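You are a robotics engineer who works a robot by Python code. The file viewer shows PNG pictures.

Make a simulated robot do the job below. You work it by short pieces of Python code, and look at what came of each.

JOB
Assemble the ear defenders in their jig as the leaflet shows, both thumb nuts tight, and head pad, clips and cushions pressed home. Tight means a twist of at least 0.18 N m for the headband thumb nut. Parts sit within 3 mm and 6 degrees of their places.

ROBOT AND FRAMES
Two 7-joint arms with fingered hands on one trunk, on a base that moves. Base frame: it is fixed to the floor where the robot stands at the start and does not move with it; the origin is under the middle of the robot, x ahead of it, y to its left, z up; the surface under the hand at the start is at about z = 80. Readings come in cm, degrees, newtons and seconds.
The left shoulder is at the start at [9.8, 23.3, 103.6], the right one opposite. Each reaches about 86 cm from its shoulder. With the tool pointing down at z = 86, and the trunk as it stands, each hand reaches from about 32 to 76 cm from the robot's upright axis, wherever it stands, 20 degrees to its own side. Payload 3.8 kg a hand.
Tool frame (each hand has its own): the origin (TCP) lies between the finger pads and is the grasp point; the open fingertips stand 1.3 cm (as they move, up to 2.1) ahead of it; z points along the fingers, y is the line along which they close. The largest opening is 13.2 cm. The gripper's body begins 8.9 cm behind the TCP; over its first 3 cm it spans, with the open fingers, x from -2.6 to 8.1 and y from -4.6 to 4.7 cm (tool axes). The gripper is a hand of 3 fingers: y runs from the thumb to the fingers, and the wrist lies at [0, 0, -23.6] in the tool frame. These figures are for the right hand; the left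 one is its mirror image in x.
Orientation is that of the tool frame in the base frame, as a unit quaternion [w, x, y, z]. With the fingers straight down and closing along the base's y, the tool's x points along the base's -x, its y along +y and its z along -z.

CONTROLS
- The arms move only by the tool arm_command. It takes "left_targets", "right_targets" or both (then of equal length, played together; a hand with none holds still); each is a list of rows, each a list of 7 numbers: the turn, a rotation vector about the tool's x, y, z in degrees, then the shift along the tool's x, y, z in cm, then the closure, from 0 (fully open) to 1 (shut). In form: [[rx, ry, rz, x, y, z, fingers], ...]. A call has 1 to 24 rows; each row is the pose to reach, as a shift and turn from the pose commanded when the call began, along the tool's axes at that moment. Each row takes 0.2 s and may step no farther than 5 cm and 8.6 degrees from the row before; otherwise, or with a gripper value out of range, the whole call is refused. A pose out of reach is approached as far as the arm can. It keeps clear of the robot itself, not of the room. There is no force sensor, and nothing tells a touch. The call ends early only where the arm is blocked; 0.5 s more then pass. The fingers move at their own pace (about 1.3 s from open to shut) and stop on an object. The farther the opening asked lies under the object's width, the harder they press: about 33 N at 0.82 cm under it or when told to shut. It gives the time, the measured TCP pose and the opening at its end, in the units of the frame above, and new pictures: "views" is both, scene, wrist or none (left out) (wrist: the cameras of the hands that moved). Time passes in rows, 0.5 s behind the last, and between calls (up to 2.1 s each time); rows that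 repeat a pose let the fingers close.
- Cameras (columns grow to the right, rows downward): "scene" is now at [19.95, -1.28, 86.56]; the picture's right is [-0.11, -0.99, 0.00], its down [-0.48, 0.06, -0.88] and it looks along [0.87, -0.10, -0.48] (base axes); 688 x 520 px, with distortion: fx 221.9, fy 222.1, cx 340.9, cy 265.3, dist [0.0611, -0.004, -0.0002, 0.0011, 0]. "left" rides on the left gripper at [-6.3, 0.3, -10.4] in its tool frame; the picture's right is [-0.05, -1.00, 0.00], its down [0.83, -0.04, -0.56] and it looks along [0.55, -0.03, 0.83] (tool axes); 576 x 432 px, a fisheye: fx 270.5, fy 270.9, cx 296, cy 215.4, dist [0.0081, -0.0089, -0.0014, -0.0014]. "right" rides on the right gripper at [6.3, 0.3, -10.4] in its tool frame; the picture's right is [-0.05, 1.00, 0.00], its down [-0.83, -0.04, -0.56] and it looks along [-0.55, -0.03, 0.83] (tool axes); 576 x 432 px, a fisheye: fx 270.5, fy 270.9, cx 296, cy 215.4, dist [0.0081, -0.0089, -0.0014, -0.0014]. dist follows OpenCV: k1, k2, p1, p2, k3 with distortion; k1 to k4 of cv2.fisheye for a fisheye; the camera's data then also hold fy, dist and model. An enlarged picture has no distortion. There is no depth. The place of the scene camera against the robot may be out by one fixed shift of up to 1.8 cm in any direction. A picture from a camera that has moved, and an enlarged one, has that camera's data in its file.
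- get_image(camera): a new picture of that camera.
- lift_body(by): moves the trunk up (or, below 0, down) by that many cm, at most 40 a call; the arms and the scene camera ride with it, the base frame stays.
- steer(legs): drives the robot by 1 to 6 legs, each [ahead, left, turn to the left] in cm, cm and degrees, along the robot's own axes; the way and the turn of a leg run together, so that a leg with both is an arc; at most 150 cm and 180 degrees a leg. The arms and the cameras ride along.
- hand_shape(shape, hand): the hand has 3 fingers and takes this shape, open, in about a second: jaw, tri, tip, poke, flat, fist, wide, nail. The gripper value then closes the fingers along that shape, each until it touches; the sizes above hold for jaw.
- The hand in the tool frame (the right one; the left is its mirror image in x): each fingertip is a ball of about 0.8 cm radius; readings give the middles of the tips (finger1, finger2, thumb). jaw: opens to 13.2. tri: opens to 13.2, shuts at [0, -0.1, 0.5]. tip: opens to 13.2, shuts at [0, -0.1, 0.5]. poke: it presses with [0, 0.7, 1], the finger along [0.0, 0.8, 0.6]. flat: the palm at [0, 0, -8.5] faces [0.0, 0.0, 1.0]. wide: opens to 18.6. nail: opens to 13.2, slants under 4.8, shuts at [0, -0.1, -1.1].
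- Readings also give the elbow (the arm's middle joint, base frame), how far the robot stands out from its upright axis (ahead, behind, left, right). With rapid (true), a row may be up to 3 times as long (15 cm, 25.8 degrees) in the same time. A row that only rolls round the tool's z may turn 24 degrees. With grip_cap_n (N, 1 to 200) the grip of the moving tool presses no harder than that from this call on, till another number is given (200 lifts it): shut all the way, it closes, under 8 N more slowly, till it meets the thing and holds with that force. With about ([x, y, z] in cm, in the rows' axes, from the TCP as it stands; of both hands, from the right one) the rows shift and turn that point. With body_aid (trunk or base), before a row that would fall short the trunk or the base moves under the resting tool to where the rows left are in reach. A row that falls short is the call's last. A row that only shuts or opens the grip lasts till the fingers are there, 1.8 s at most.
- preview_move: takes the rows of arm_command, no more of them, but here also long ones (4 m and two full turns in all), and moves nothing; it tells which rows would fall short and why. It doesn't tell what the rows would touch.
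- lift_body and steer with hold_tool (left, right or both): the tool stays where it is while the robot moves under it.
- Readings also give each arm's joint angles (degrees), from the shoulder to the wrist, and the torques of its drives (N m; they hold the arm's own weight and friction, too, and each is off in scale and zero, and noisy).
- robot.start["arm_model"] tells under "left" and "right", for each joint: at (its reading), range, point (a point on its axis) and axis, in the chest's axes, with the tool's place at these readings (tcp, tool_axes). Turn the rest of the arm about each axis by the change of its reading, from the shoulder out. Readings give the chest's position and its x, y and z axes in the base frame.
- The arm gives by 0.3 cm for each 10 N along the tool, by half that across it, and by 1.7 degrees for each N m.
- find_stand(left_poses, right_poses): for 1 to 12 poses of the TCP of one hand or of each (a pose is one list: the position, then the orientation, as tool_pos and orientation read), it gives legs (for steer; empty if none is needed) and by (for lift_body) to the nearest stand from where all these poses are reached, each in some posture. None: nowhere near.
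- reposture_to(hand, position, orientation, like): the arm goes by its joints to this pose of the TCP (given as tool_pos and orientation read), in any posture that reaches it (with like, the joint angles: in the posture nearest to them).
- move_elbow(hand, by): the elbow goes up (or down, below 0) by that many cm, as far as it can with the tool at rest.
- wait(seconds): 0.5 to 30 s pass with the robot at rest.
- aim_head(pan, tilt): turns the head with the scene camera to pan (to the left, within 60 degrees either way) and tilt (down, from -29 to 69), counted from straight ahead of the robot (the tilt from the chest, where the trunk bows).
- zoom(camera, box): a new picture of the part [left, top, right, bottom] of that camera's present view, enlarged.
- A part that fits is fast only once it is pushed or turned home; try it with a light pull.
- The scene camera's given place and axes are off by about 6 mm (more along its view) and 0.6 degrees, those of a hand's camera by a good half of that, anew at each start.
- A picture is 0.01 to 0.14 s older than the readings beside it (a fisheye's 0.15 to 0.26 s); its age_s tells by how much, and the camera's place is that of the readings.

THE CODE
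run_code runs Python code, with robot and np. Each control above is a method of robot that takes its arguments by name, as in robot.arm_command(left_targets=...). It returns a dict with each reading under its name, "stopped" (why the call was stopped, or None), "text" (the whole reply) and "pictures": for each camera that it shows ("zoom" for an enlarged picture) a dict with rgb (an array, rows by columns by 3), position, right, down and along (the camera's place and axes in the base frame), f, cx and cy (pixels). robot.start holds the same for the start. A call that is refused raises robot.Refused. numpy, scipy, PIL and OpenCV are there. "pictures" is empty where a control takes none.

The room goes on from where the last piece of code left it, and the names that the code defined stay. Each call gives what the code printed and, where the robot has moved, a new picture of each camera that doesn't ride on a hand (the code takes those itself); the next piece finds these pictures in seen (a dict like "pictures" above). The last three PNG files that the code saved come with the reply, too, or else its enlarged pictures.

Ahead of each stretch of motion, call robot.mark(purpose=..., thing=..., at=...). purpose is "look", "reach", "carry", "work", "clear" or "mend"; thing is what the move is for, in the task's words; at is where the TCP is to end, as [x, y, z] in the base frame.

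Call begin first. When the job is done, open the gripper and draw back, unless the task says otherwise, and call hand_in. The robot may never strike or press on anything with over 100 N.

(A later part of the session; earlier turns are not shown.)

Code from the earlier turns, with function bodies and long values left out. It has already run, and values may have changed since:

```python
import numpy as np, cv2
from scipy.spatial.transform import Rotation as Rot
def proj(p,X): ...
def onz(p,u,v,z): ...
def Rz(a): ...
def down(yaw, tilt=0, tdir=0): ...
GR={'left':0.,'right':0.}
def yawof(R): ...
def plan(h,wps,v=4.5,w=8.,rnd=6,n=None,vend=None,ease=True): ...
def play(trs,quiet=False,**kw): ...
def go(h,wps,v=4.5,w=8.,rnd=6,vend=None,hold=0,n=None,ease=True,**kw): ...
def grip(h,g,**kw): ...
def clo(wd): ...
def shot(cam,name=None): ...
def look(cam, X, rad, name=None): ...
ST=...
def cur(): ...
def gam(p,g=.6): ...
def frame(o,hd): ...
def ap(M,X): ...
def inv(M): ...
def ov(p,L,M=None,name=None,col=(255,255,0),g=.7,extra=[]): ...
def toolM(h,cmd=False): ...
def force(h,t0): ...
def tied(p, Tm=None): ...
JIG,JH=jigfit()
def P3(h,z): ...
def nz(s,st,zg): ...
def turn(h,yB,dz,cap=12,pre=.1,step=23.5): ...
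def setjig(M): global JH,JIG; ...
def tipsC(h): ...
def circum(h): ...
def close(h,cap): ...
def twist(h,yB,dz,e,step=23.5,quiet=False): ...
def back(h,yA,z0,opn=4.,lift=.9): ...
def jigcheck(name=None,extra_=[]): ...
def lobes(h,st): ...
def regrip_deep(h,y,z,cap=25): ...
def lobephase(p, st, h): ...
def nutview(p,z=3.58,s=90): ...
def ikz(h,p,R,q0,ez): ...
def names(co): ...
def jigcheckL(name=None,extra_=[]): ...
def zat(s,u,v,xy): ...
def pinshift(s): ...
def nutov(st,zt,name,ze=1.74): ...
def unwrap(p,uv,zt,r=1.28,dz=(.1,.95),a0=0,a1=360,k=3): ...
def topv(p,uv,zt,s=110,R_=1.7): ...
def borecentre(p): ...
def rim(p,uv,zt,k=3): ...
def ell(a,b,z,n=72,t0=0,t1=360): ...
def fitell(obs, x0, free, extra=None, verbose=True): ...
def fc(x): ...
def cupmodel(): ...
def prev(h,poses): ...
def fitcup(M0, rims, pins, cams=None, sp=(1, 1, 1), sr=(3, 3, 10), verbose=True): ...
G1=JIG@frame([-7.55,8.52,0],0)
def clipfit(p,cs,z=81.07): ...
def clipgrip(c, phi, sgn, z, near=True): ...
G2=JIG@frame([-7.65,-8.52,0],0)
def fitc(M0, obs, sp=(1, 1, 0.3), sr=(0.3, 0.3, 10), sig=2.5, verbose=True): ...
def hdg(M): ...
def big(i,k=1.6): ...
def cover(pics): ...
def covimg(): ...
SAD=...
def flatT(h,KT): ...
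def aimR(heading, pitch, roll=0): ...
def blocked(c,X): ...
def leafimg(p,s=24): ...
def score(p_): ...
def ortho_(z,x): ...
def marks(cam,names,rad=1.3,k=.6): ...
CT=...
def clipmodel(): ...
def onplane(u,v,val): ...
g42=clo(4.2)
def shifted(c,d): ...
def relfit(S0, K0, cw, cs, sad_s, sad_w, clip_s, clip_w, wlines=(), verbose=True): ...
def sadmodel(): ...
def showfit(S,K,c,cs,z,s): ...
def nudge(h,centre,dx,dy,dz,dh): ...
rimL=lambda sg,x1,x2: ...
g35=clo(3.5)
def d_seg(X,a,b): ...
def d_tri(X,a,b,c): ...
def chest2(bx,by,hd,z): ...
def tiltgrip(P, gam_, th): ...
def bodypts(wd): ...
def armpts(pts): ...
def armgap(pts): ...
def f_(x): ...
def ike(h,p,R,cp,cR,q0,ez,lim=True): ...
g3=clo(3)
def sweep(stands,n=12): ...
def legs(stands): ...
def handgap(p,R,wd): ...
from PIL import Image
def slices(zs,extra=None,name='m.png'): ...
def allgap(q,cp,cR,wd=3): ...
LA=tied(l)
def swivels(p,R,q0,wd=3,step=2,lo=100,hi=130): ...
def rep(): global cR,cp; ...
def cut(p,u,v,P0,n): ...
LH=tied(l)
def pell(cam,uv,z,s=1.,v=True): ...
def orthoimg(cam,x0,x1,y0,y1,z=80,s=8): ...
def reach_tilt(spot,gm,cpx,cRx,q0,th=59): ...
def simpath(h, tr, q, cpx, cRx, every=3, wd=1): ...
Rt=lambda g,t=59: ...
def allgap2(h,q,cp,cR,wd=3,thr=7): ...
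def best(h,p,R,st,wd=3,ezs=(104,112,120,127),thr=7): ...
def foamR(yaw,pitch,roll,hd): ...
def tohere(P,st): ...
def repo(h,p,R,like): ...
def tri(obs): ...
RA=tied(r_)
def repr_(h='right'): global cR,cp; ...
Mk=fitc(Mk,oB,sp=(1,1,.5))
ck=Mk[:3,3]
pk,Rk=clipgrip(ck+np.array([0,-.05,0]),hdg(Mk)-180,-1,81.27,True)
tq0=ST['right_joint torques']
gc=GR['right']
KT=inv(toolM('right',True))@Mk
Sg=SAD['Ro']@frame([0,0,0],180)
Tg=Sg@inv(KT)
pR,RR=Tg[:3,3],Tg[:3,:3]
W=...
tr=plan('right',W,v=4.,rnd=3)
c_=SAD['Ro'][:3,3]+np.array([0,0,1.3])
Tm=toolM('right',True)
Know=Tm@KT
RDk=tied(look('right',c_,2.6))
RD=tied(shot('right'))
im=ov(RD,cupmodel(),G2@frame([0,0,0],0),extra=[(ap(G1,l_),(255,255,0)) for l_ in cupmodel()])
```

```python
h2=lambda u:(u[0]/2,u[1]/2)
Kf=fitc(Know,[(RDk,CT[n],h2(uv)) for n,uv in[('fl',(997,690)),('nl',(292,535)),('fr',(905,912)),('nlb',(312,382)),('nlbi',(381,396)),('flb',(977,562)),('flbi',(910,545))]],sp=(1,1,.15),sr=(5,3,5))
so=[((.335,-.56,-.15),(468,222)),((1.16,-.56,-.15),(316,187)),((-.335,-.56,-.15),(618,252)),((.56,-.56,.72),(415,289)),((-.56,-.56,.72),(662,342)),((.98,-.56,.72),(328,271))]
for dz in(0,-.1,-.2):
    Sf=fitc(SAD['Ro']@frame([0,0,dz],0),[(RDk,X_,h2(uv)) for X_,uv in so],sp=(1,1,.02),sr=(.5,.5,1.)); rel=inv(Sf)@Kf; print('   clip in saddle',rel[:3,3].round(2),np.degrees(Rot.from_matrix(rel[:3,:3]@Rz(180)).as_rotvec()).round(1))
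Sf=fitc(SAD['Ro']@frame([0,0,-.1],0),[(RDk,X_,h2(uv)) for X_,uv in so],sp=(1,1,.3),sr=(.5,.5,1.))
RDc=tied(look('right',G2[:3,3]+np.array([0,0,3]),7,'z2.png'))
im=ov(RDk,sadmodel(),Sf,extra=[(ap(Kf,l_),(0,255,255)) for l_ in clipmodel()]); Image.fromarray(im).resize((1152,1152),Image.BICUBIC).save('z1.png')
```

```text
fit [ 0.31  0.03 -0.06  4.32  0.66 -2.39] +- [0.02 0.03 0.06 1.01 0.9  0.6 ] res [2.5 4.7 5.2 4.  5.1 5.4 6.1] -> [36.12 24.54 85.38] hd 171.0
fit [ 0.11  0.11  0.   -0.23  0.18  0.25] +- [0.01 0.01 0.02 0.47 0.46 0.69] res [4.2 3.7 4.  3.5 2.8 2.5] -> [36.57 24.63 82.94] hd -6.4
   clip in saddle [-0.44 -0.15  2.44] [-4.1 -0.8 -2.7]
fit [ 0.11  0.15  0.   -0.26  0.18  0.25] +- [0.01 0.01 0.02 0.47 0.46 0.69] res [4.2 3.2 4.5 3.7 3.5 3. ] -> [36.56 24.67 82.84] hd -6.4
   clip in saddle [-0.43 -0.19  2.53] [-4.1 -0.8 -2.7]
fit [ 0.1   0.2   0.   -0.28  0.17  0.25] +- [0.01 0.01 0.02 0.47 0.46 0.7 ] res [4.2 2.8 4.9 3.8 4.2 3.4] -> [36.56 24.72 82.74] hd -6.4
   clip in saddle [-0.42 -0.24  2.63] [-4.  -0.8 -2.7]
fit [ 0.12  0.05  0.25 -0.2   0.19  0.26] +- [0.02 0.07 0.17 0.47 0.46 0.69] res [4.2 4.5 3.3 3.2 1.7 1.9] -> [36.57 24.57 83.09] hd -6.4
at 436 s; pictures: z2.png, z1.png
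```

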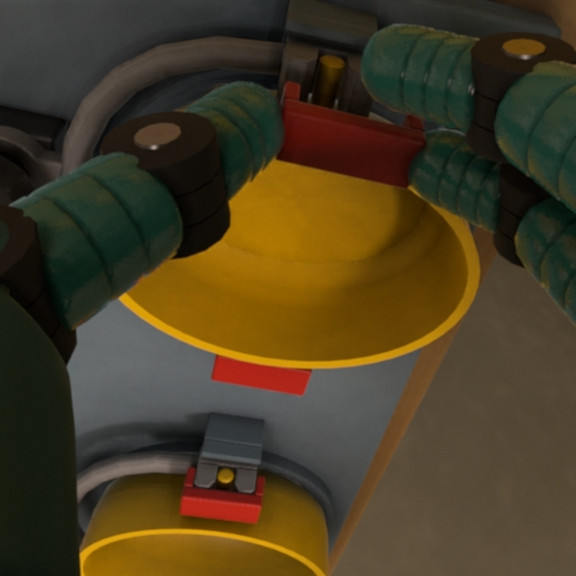

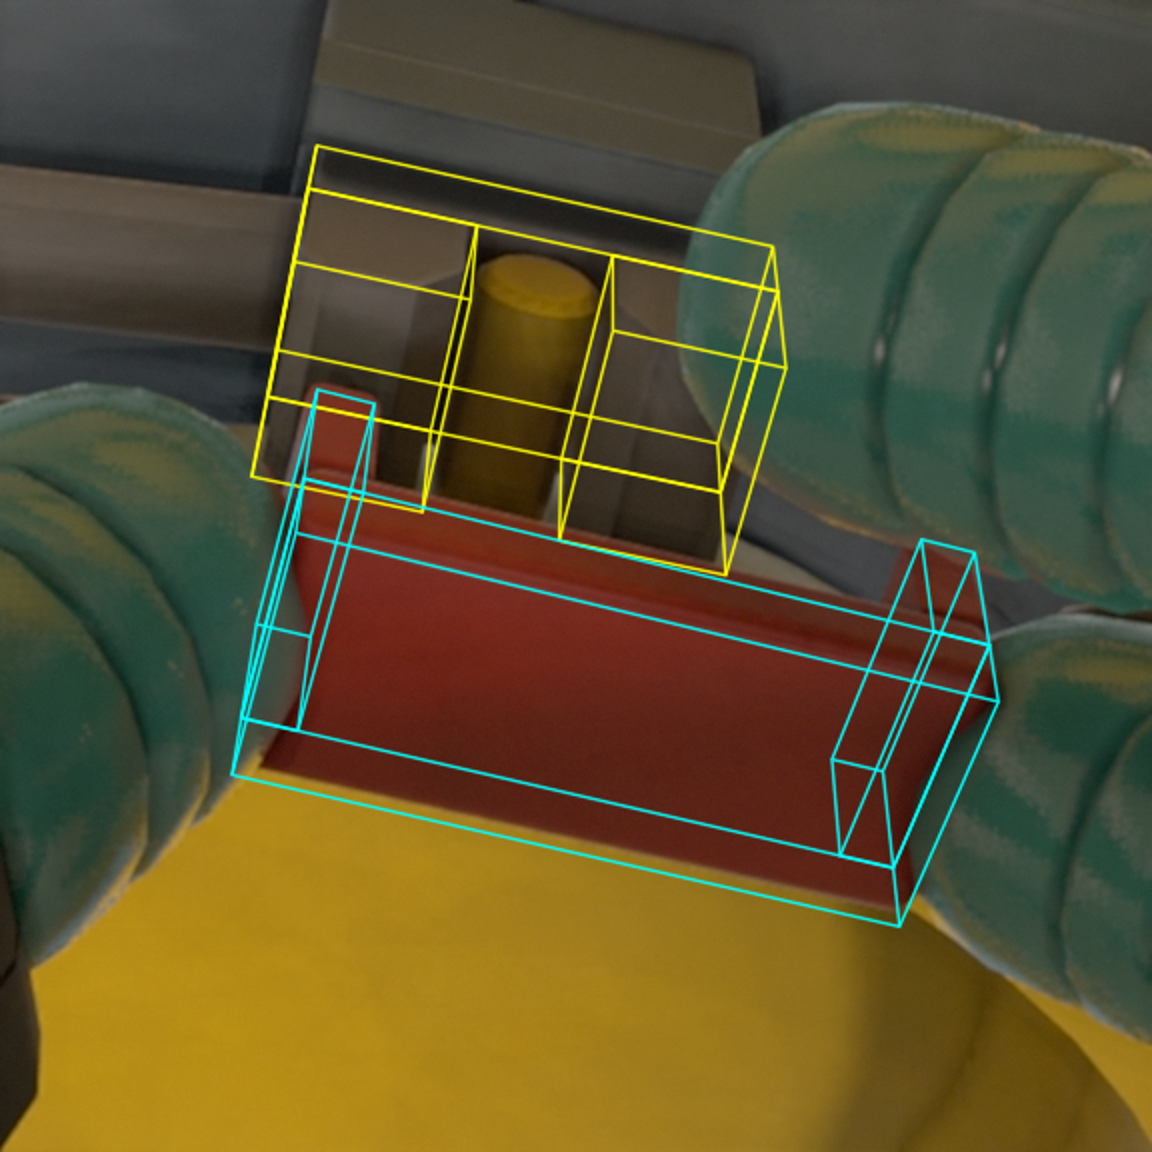

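```python
KT=inv(Tm)@Kf; tq0=ST['right_joint torques']
p1,R1=nudge('right',Kf[:3,3],.43,.08,-1.48,1.8)
go('right',[(p1+np.array([0,0,.9]),R1,gc),(p1,R1,gc)],v=.7,rnd=.5,hold=2); force('right',tq0)
Tm=toolM('right',True); Know=Tm@KT; REk=tied(look('right',Sf[:3,3]+np.array([0,0,.6]),2.4))
im=ov(REk,sadmodel(),Sf,extra=[(ap(Know,l_),(0,255,255)) for l_ in clipmodel()]); Image.fromarray(im).resize((1152,1152),Image.BICUBIC).save('z1.png')
Image.fromarray(gam(REk,.55)).resize((1152,1152),Image.BICUBIC).save('z2.png'); SEk=look('scene',Sf[:3,3]+np.array([0,0,.6]),3); Image.fromarray(gam(SEk,.55)).save('z3.png')
```

```text
right [36.91 24.11 85.37] yaw 101.0 z [-0.003  0.005 -1.   ] w 2.07 | off [-0.13  0.11  0.  ] [ 0.23  0.16 -0.13]
   q [98.6, 24.0, -72.6, 116.4, 80.5, -94.0, -72.3] tq [18.01, 1.0, 8.48, 1.76, 0.03, 0.06, 0.17] elb [49.05, -3.64, 107.3]
   t 437.7 base [7.33, 14.68, 6.5] chest [9.83, 15.01, 112.29] out [69.6, 28.0, 45.1, 31.3] stopped None
   push on the world ~ [-0. -0.  2.] N; dtq [ 0.48  0.56  0.52  0.8   0.   -0.04  0.01]
at 438 s; pictures: scene, z1.png, z2.png, z3.png
```

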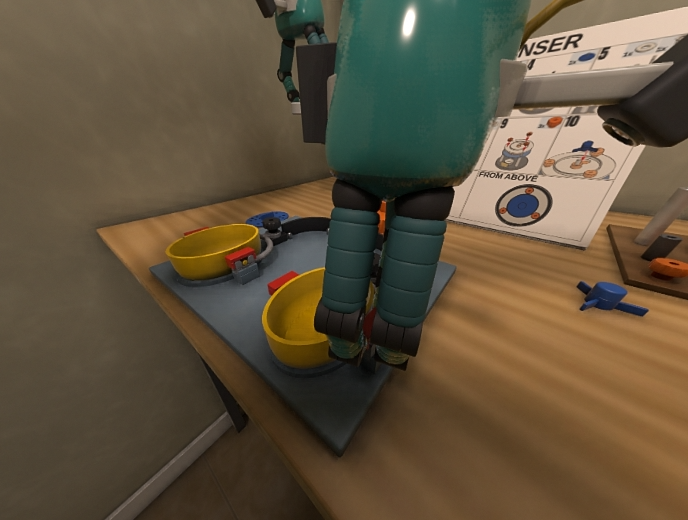

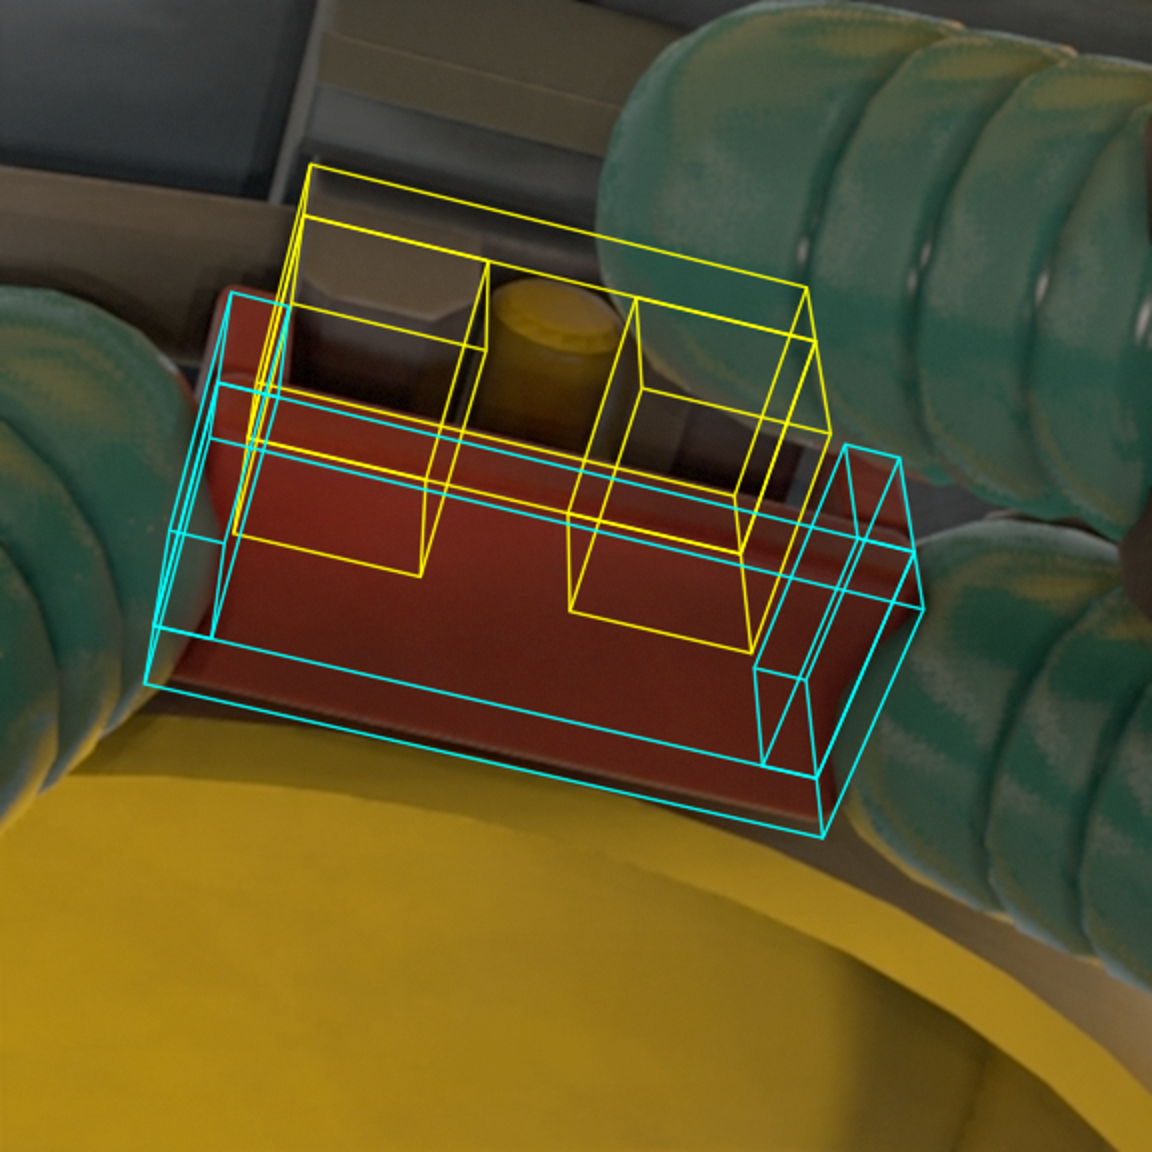

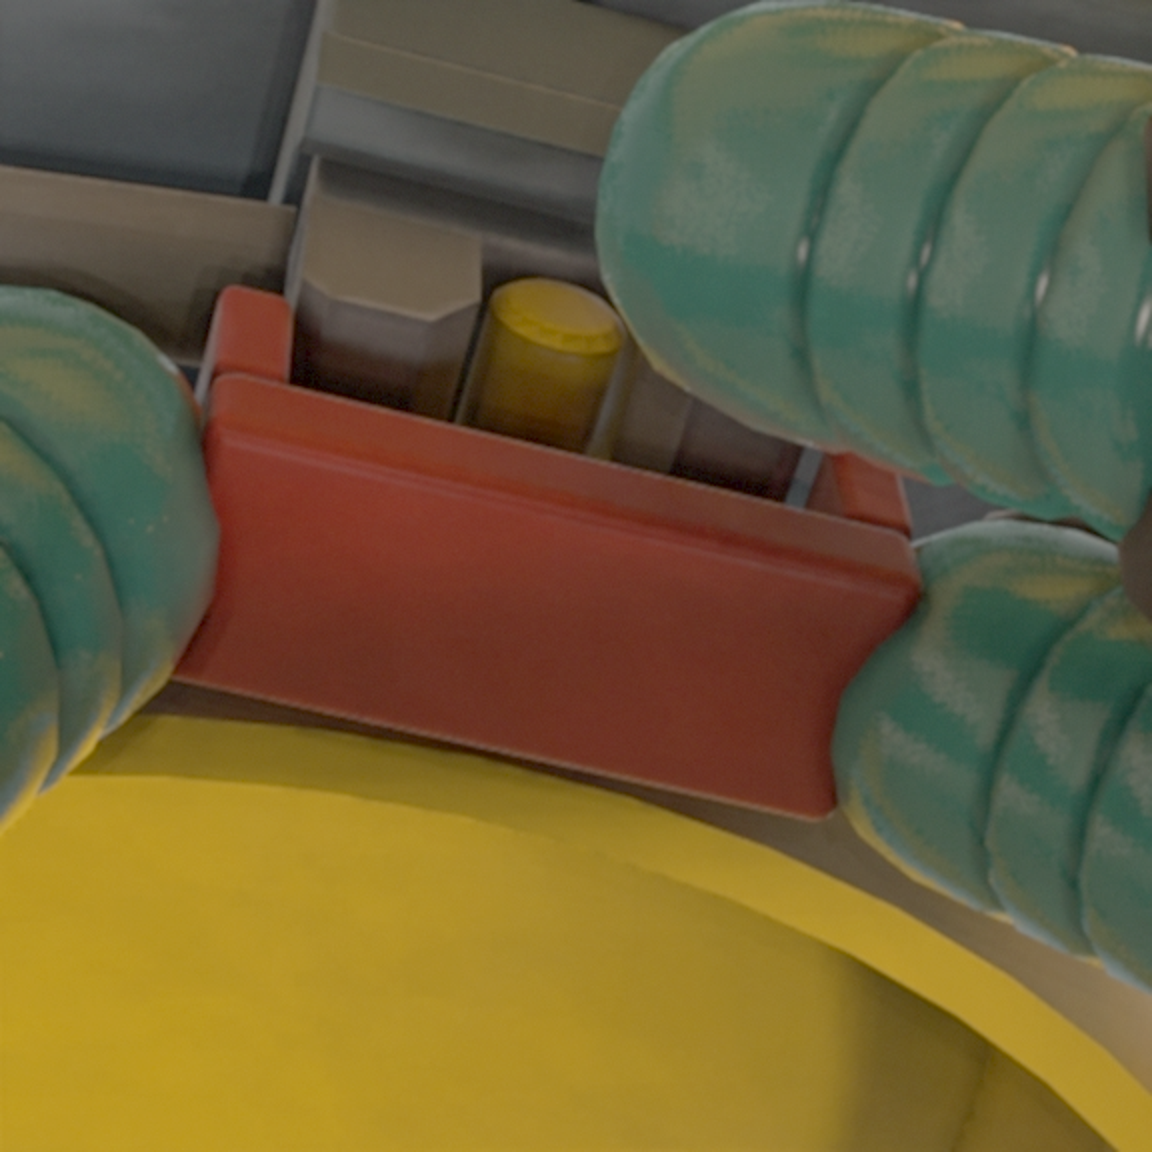

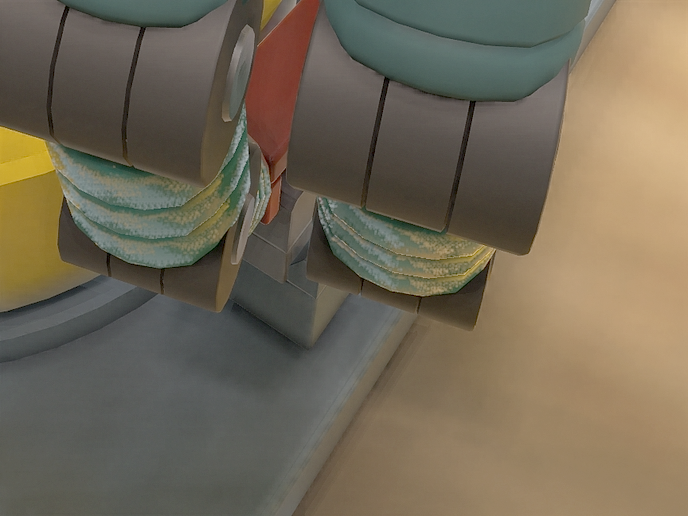

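```python
so2=[((.335,-.56,-.15),(481,236)),((1.16,-.56,-.15),(313,197)),((.56,-.56,.72),(436,321)),((.98,-.56,.72),(334,299)),((0,-.6,.1),(556,310))]
ko2=[('fl',(922,597)),('nl',(208,436)),('fr',(828,822)),('nlb',(224,284)),('nlbi',(294,298))]
K2=fitc(Know,[(REk,CT[n],h2(uv)) for n,uv in ko2],sp=(1,1,.1),sr=(3,2,3))
for z in(82.85,83.0):
    S0=frame([36.57,24.6,z],-6.6); S2=fitc(S0,[(REk,X_,h2(uv)) for X_,uv in so2[:4]],sp=(1,1,.02),sr=(.5,.5,.5)); rel=inv(S2)@K2; print('   clip in saddle',rel[:3,3].round(2),np.degrees(Rot.from_matrix(rel[:3,:3]@Rz(180)).as_rotvec()).round(1))
    # scene view: put the saddle's near outer edge on its pixels, and see where the clip's near outer leg falls
    a=proj(SEk,ap(S2,np.array([-1.16,-.56,-.15]))); b=proj(SEk,ap(K2,np.array(CT['flb']))); c=proj(SEk,ap(K2,np.array([1.43,.6,.7]))); print('   scene offsets',(b-a).round(),(c-a).round())
Image.fromarray(gam(SEk,.5)[120:340,200:380]).resize((900,1100),Image.BICUBIC).save('z3.png')
```

```text
fit [-0.    0.06  0.01  2.1   0.14  0.73] +- [0.02 0.04 0.06 1.14 0.95 0.7 ] res [1.2 1.  1.  3.  3. ] -> [36.55 24.51 83.91] hd 173.5
fit [-0.01 -0.   -0.   -0.25 -0.07  0.06] +- [0.01 0.02 0.02 0.47 0.47 0.49] res [4.8 3.8 1.7 2.7] -> [36.56 24.6  82.85] hd -6.5
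   clip in saddle [ 0.   -0.1   1.06] [-6.2 -0.8  0. ]
   scene offsets [  7. -39.] [  6. -80.]
fit [ 0.01 -0.07 -0.   -0.22 -0.07  0.06] +- [0.01 0.02 0.02 0.47 0.47 0.49] res [5.1 4.2 1.3 2.4] -> [36.57 24.53 83.  ] hd -6.5
   clip in saddle [-0.01 -0.03  0.91] [-6.2 -0.8  0. ]
   scene offsets [  0. -35.] [ -1. -75.]
at 438 s; pictures: z3.png
```

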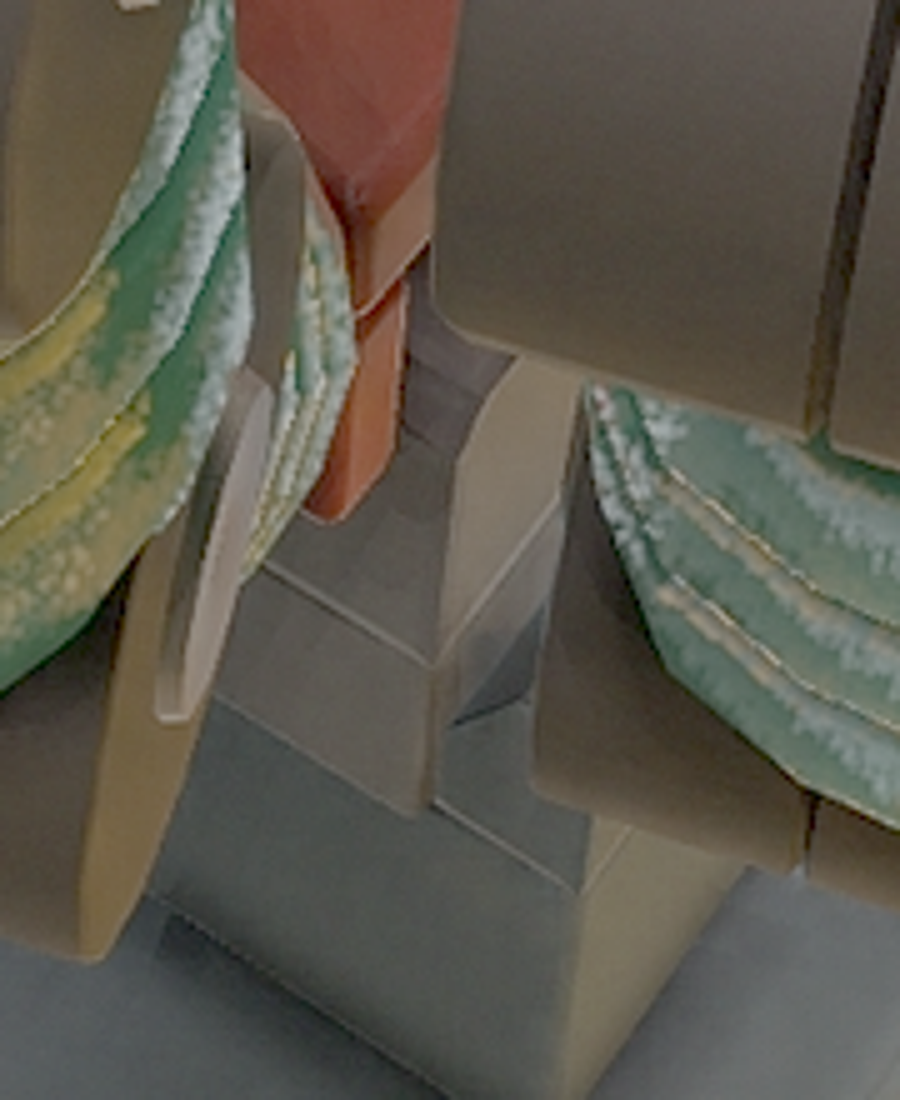

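```python
p2,R2=nudge('right',K2[:3,3],.03,-.14,-.33,0.); tq0=ST['right_joint torques']
go('right',[(p2,R2,gc)],v=.3,hold=2); force('right',tq0)
RFk=tied(look('right',Sf[:3,3]+np.array([0,0,.6]),2.4)); Image.fromarray(gam(RFk,.55)).resize((1152,1152),Image.BICUBIC).save('z2.png')
SFk=look('scene',Sf[:3,3]+np.array([0,0,.6]),3); Image.fromarray(gam(SFk,.5)[120:340,200:380]).resize((900,1100),Image.BICUBIC).save('z3.png')
```

```text
right [36.9  24.05 85.12] yaw 101.0 z [-0.003  0.005 -1.   ] w 2.07 | off [-0.15  0.19  0.08] [ 0.23  0.16 -0.13]
   q [98.3, 24.1, -72.9, 116.7, 80.1, -93.8, -72.3] tq [17.9, 0.73, 7.98, 1.72, 0.08, 0.04, 0.2] elb [48.43, -3.45, 106.99]
   t 438.8 base [7.33, 14.68, 6.5] chest [9.83, 15.02, 112.29] out [69.6, 28.0, 45.1, 31.3] stopped None
   push on the world ~ [-0. -0. -1.] N; dtq [-0.11 -0.27 -0.5  -0.04  0.05 -0.02  0.03]
at 439 s; pictures: scene, z2.png, z3.png
```

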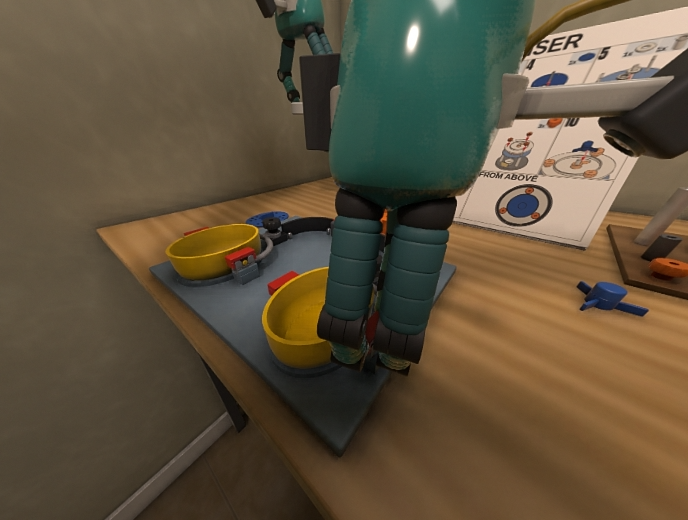

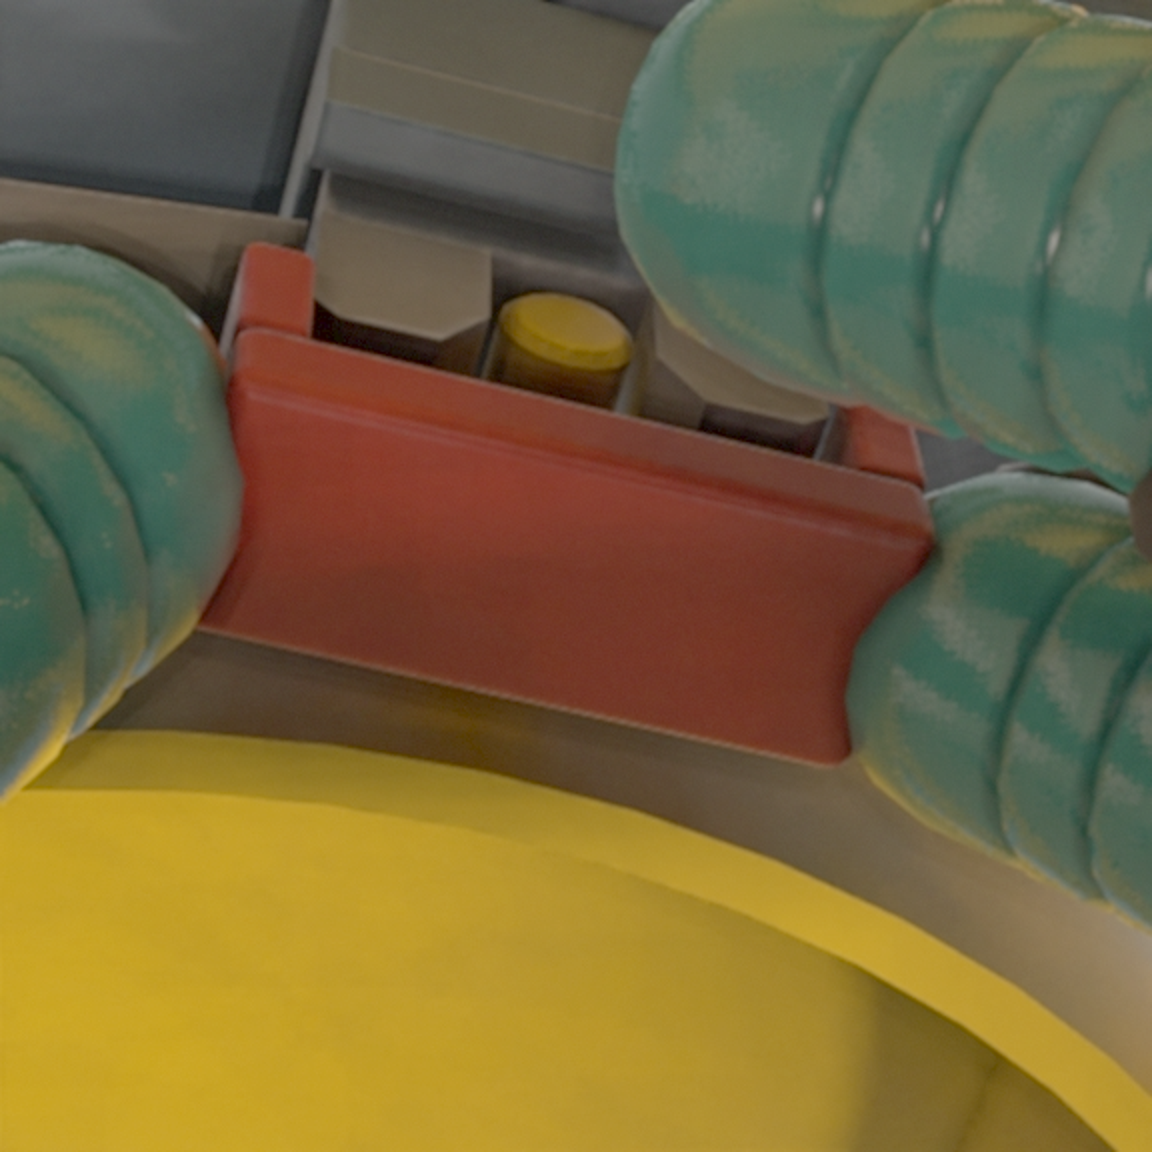

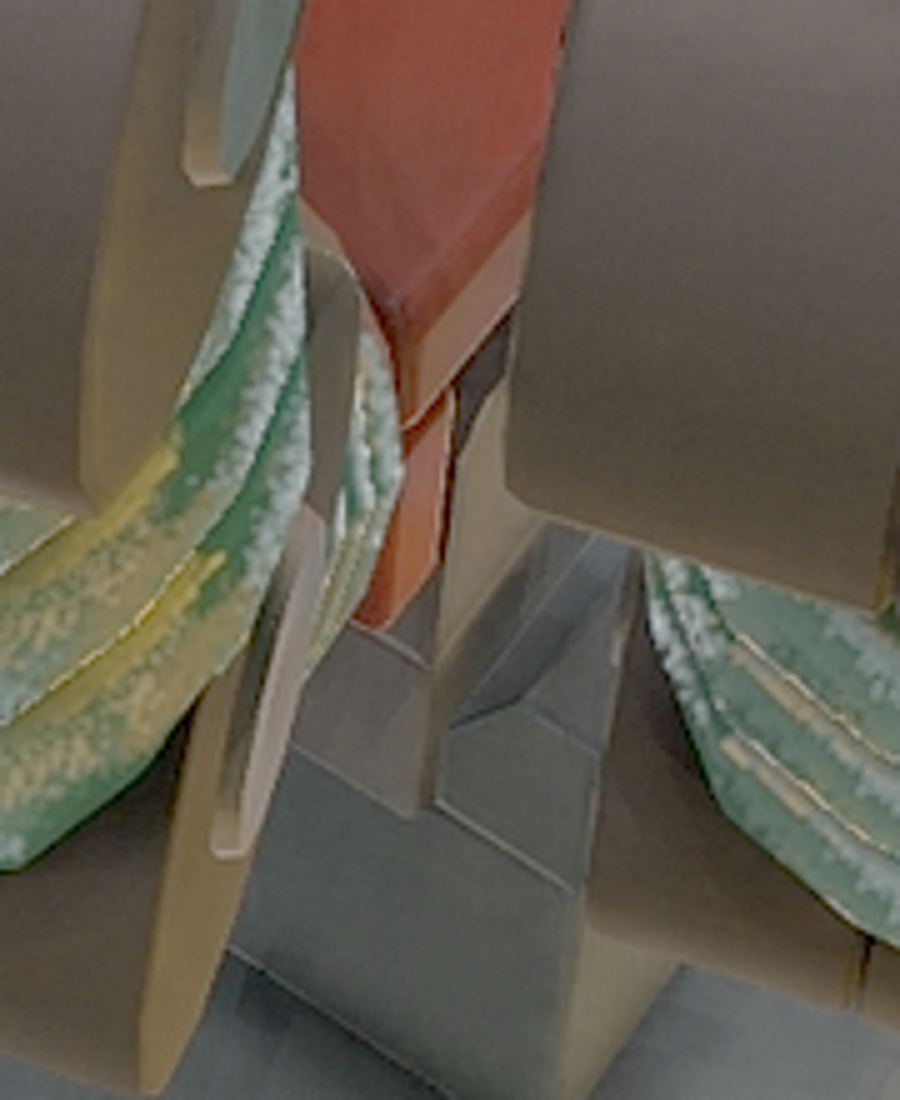

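```python
robot.mark(purpose='work',thing='clip',at=(p2+Rz(JH)@np.array([0,-.5,0])).round(1).tolist())
grip('right',g35)
p3=p2+Rz(JH)@np.array([0,-.5,1.6])
go('right',[(p2+Rz(JH)@np.array([0,-.1,1.1]),R2,g35),(p3,R2,g35)],v=1.,rnd=.4,quiet=True)
grip('right',1.,grip_cap_n=25); print(ST['right_fingertips'])
RGk=tied(look('right',Sf[:3,3]+np.array([0,0,.8]),2.8)); Image.fromarray(gam(RGk,.55)).resize((864,864),Image.BICUBIC).save('z2.png')
SGk=look('scene',Sf[:3,3]+np.array([0,0,.8]),3); Image.fromarray(gam(SGk,.5)).resize((1032,780),Image.BICUBIC).save('z3.png')
```

```text
right [36.91 24.06 85.13] yaw 101.0 z [-0.001  0.006 -1.   ] w 3.4 | off [-0.14  0.2   0.09] [ 0.24  0.   -0.13]
   q [98.3, 24.1, -72.9, 116.7, 80.1, -93.8, -72.3] tq [17.76, 0.26, 7.82, 1.72, 0.09, 0.0, 0.13] elb [48.43, -3.45, 106.99]
   t 440.1 base [7.33, 14.68, 6.5] chest [9.83, 15.01, 112.29] out [69.6, 28.0, 45.1, 31.3] stopped None
right [36.87 23.37 86.69] yaw 101.0 z [-0.001  0.006 -1.   ] w 0.0 | off [-0.12  0.01  0.05] [ 0.24  0.   -0.13]
   q [99.4, 25.1, -71.2, 118.0, 82.2, -94.9, -71.8] tq [17.73, 0.69, 7.91, 1.48, 0.08, 0.0, 0.15] elb [48.85, -4.14, 108.1]
   t 443.0 base [7.33, 14.68, 6.5] chest [9.83, 15.01, 112.29] out [69.6, 28.0, 45.1, 31.4] stopped None
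[[1.26, 0.45, 0.53], [-1.14, 0.61, 0.46], [-0.03, -0.65, 0.48]]
at 447 s; pictures: scene, z2.png, z3.png
```

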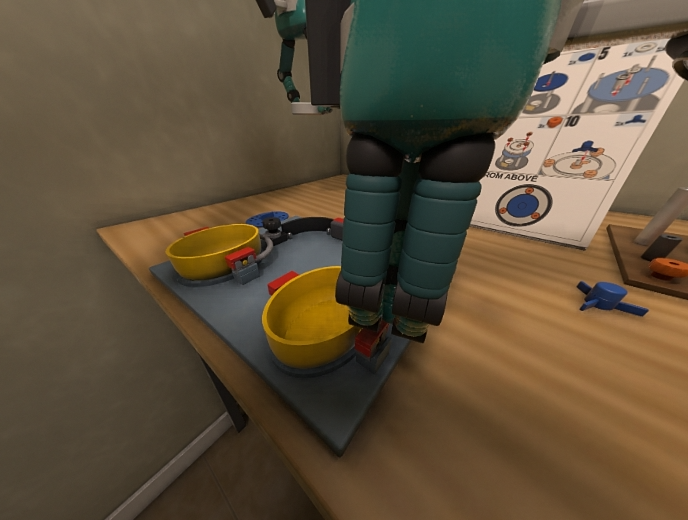

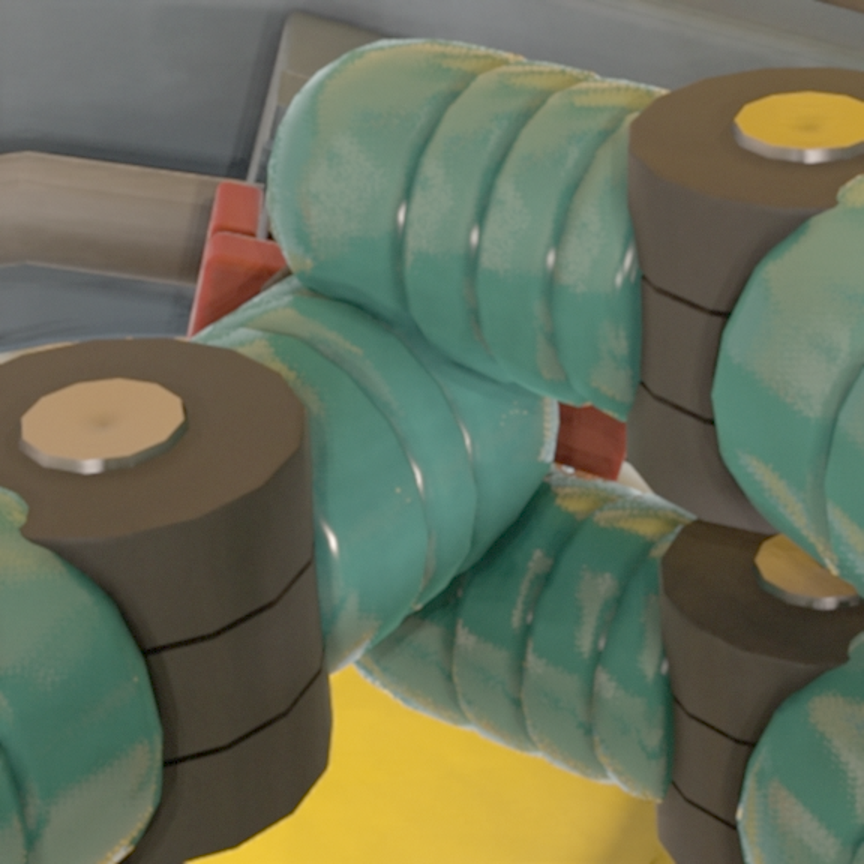

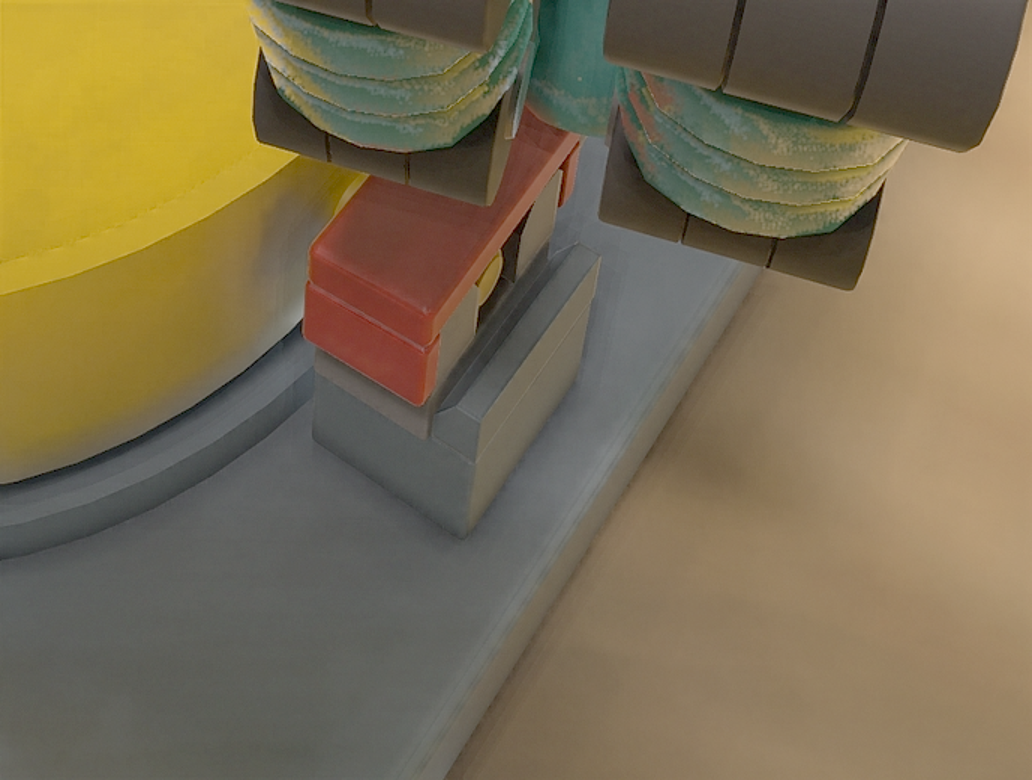

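```python
tq0=ST['right_joint torques']; p4_=p3+Rz(JH)@np.array([0,.05,-1.65])
go('right',[(p4_,R2,1.)],v=.45,hold=1); F=force('right',tq0)
SHk=look('scene',Sf[:3,3]+np.array([0,0,.8]),3); Image.fromarray(gam(SHk,.5)).resize((1032,780),Image.BICUBIC).save('z3.png')
```

```text
right [36.98 23.59 85.58] yaw 101.1 z [-0.001  0.008 -1.   ] w 0.0 | off [-0.02  0.18  0.59] [ 0.4   0.02 -0.04]
   q [98.3, 25.0, -72.2, 117.7, 80.5, -94.1, -72.3] tq [13.17, 0.01, 3.13, 0.88, 0.06, 0.42, 0.13] elb [48.64, -4.49, 107.26]
   t 450.3 base [7.33, 14.68, 6.5] chest [9.79, 14.98, 112.3] out [69.6, 28.0, 45.1, 31.5] stopped None
   push on the world ~ [ -1.   2. -17.] N; dtq [-4.56 -0.68 -4.78 -0.6  -0.02  0.42 -0.02]
at 450 s; pictures: scene, z3.png
```

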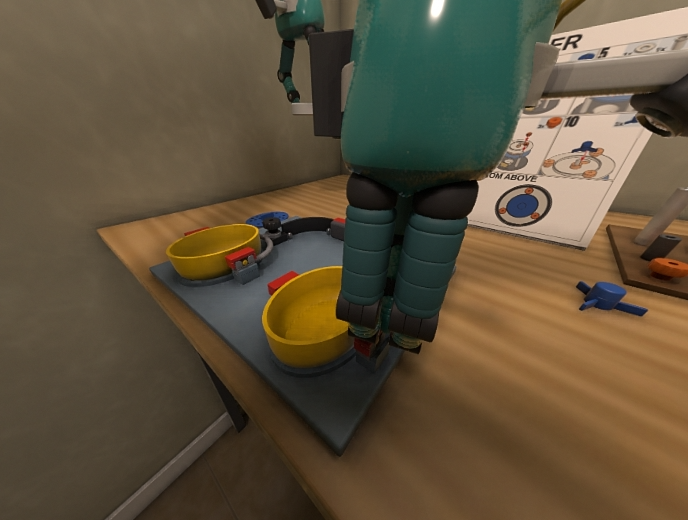

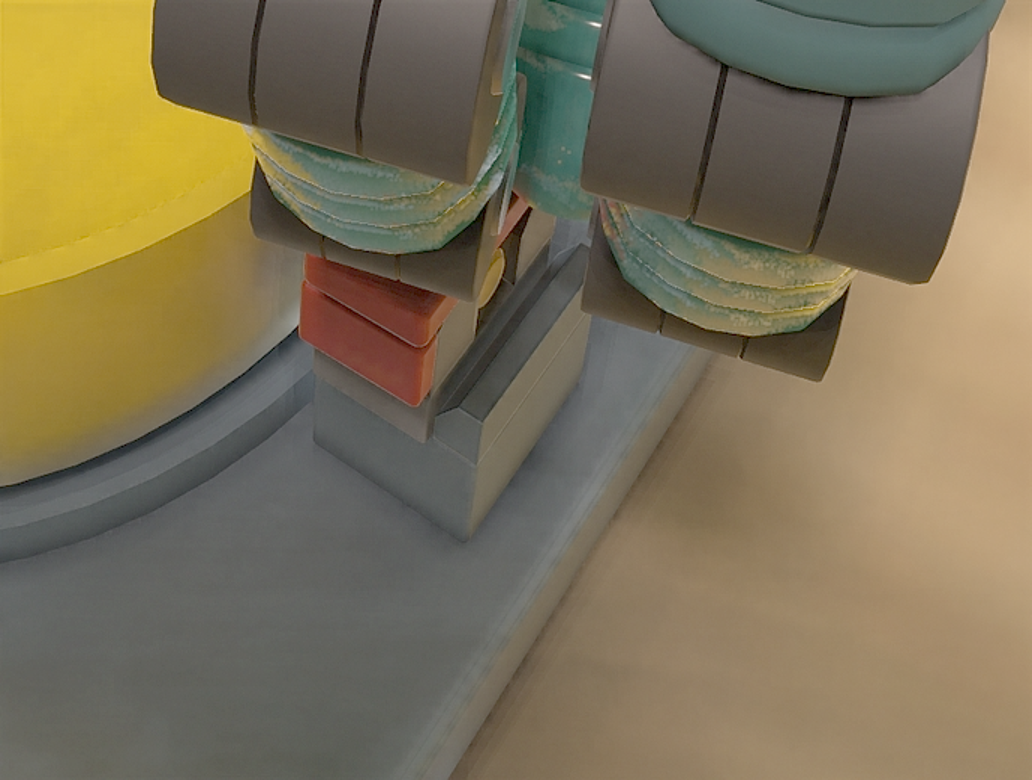

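```python
go('right',[(p4_+np.array([0,0,-.42]),R2,1.)],v=.25,hold=1); F=force('right',tq0)
robot.mark(purpose='clear',thing='clip',at=(p3+np.array([.3,-2.5,3])).round(1).tolist())
go('right',[(p3,R2,1.),(p3+np.array([.3,-2.5,3.5]),R2,g3)],v=2.,rnd=1,hold=2)
RIk=tied(look('right',Sf[:3,3]+np.array([0,0,.8]),2.4)); Image.fromarray(gam(RIk,.55)).resize((864,864),Image.BICUBIC).save('z2.png')
SIk=look('scene',Sf[:3,3]+np.array([0,0,.8]),3); Image.fromarray(gam(SIk,.5)).resize((1032,780),Image.BICUBIC).save('z3.png')
```

```text
right [36.98 23.61 85.55] yaw 101.0 z [ 0.002  0.009 -1.   ] w 0.0 | off [-0.02  0.2   0.98] [ 0.42 -0.14 -0.13]
   q [98.3, 25.0, -72.3, 117.7, 80.3, -94.1, -72.2] tq [9.38, -0.69, -0.25, 0.12, 0.35, 0.53, 0.15] elb [48.64, -4.49, 107.26]
   t 451.2 base [7.33, 14.68, 6.5] chest [9.73, 14.92, 112.53] out [69.6, 28.0, 45.0, 31.5] stopped None
   push on the world ~ [ -2.   2. -29.] N; dtq [-8.35 -1.38 -8.16 -1.36  0.27  0.53  0.  ]
right [37.2  21.02 90.2 ] yaw 101.0 z [ 0. -0. -1.] w 2.98 | off [-0.09  0.16  0.06] [-0.08 -0.03 -0.13]
   q [102.4, 30.2, -67.5, 122.6, 88.1, -96.7, -71.0] tq [17.18, 0.24, 7.18, 0.22, 0.02, 0.02, 0.13] elb [49.29, -6.12, 110.6]
   t 452.7 base [7.33, 14.68, 6.5] chest [9.92, 15.03, 112.16] out [69.6, 28.0, 45.2, 32.3] stopped None
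at 453 s; pictures: scene, z2.png, z3.png
```

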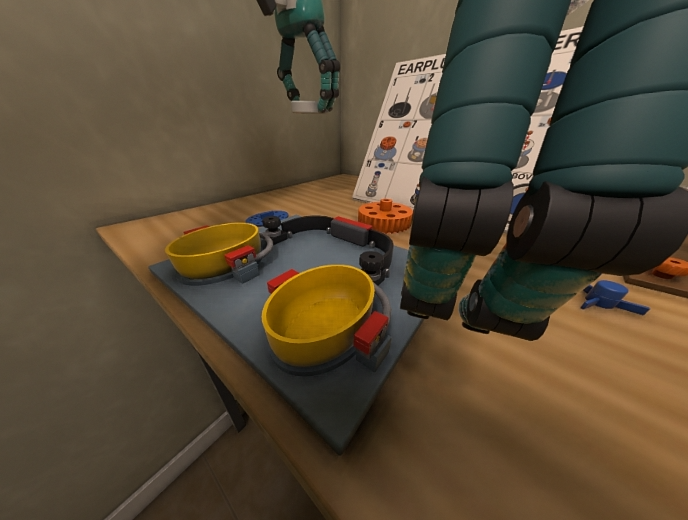

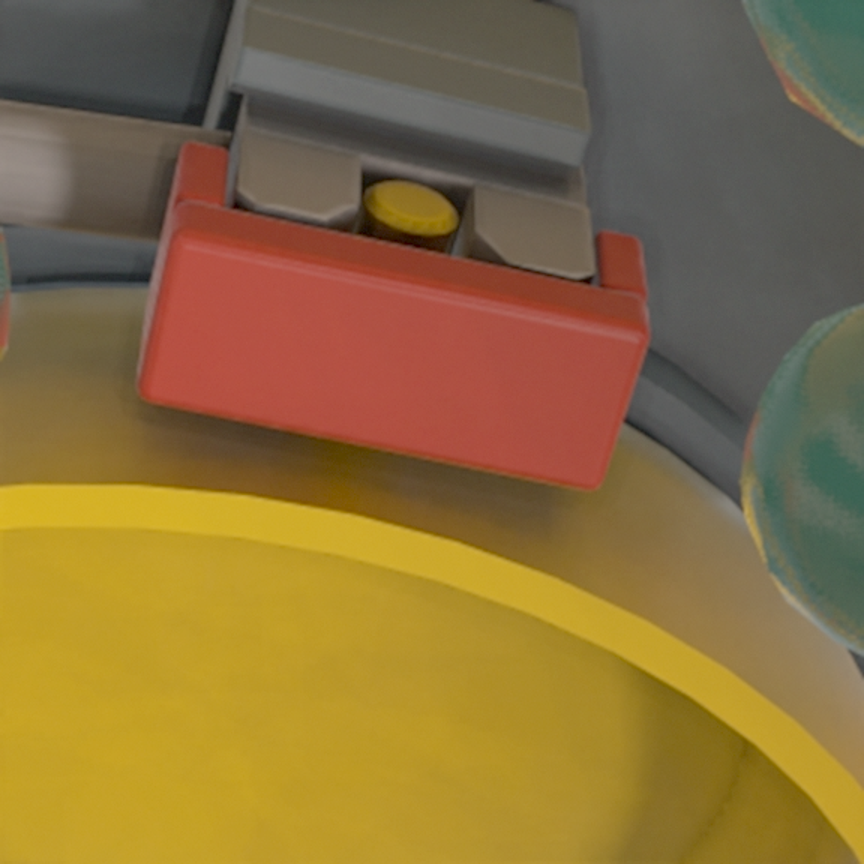

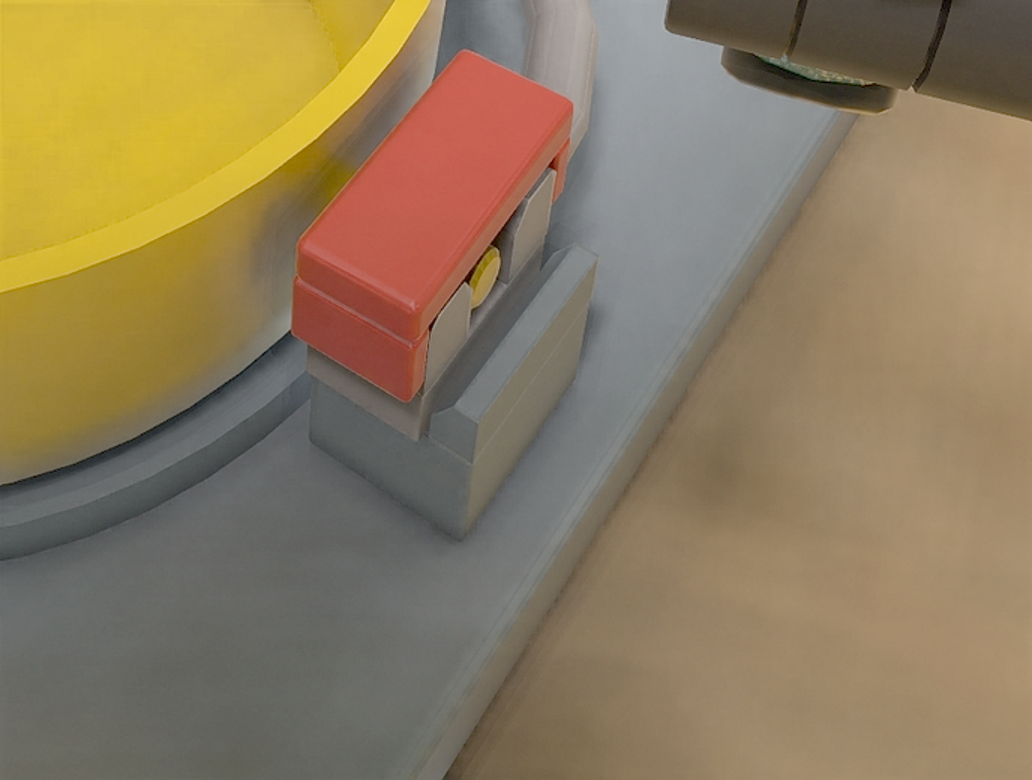

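```python
print('RA view',[onz(RA,u/2,v/2,80.9).round(1) for u,v in[(463,606),(559,604),(540,653)]], 'rod tops',[onz(RA,u/2,v/2,95).round(1) for u,v in[(381,640),(524,641)]])
print([onz(LH,u/2,v/2,80.9).round(1) for u,v in[(1056,232),(1121,232)]],[onz(LA,u/2,v/2,80.9).round(1) for u,v in[(975,270),(1048,266)]])
g7=clo(6.6); DB=np.array([38.0,-39.8,80.9])
W=[(np.array([45,8,97.]),down(70),clo(4)),(np.array([48,-14,100.]),down(30),clo(5)),(np.array([43,-35,99.5]),down(0),g7),(DB+np.array([0,-.5,11]),down(-9),g7),(DB+np.array([0,0,5.5]),down(-9),g7)]
tr=plan('right',W,v=4.6,rnd=5); cp,cR=cur(); print(len(tr)); simpath('right',tr,np.array(ST['right_joint angles']),cp,cR,every=2,wd=6.6); prev('right',tr[:24])
```

```text
RA view [array([ 28.1, -37.3,  80.9]), array([ 38.3, -38.8,  80.9]), array([ 33.6, -47.4,  80.9])] rod tops [array([ 29.7, -23.8,  95. ]), array([ 40.3, -25.2,  95. ])]
[array([ 37.5, -38.6,  80.9]), array([ 27.4, -37.3,  80.9])] [array([ 37.8, -39.1,  80.9]), array([ 27.7, -37.7,  80.9])]
19
[38. 19. 91.] [102.  35. -66. 124.  90. -97. -69.] elb [ 49.  -9. 111.] err 0.0 {}
[42. 13. 94.] [101.  48. -60. 128.  96. -99. -63.] elb [ 48. -16. 113.] err 0.0 {}
[45.  6. 97.] [  99.   63.  -55.  129.  102. -100.  -60.] elb [ 45. -24. 115.] err 0.0 {}
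[46. -3. 98.] [ 94.  81. -51. 131. 106. -98. -59.] elb [ 39. -31. 117.] err 0.0 {}
[ 48. -11. 100.] [ 89.  98. -50. 128. 109. -94. -63.] elb [ 31. -36. 120.] err 0.0 {}
[ 47. -20. 100.] [ 85. 115. -54. 125. 112. -87. -69.] elb [ 23. -38. 124.] err 0.0 {}
[ 45. -29. 100.] [ 83. 128. -63. 120. 114. -82. -77.] elb [ 16. -37. 126.] err 0.0 {'rods': 5.0}
[ 42. -36.  97.] [ 81. 136. -75. 115. 115. -75. -82.] elb [ 12. -36. 127.] err 0.0 {'rods': 4.3}
[ 38. -40.  91.] [ 79. 138. -88. 115. 112. -62. -84.] elb [ 11. -36. 128.] err 0.0 {'rods': 6.2}
[ 38. -40.  86.] [ 77. 134. -94. 116. 109. -54. -81.] elb [ 13. -37. 127.] err 0.0 {'rods': 5.9}
every row is in reach
right fingertips at the last pose, as now bent (base frame): [[37.1, -37.4, 85.9], [39.4, -37.6, 85.9], [37.5, -42.1, 86.0]]
at 453 s; pictures: scene
```

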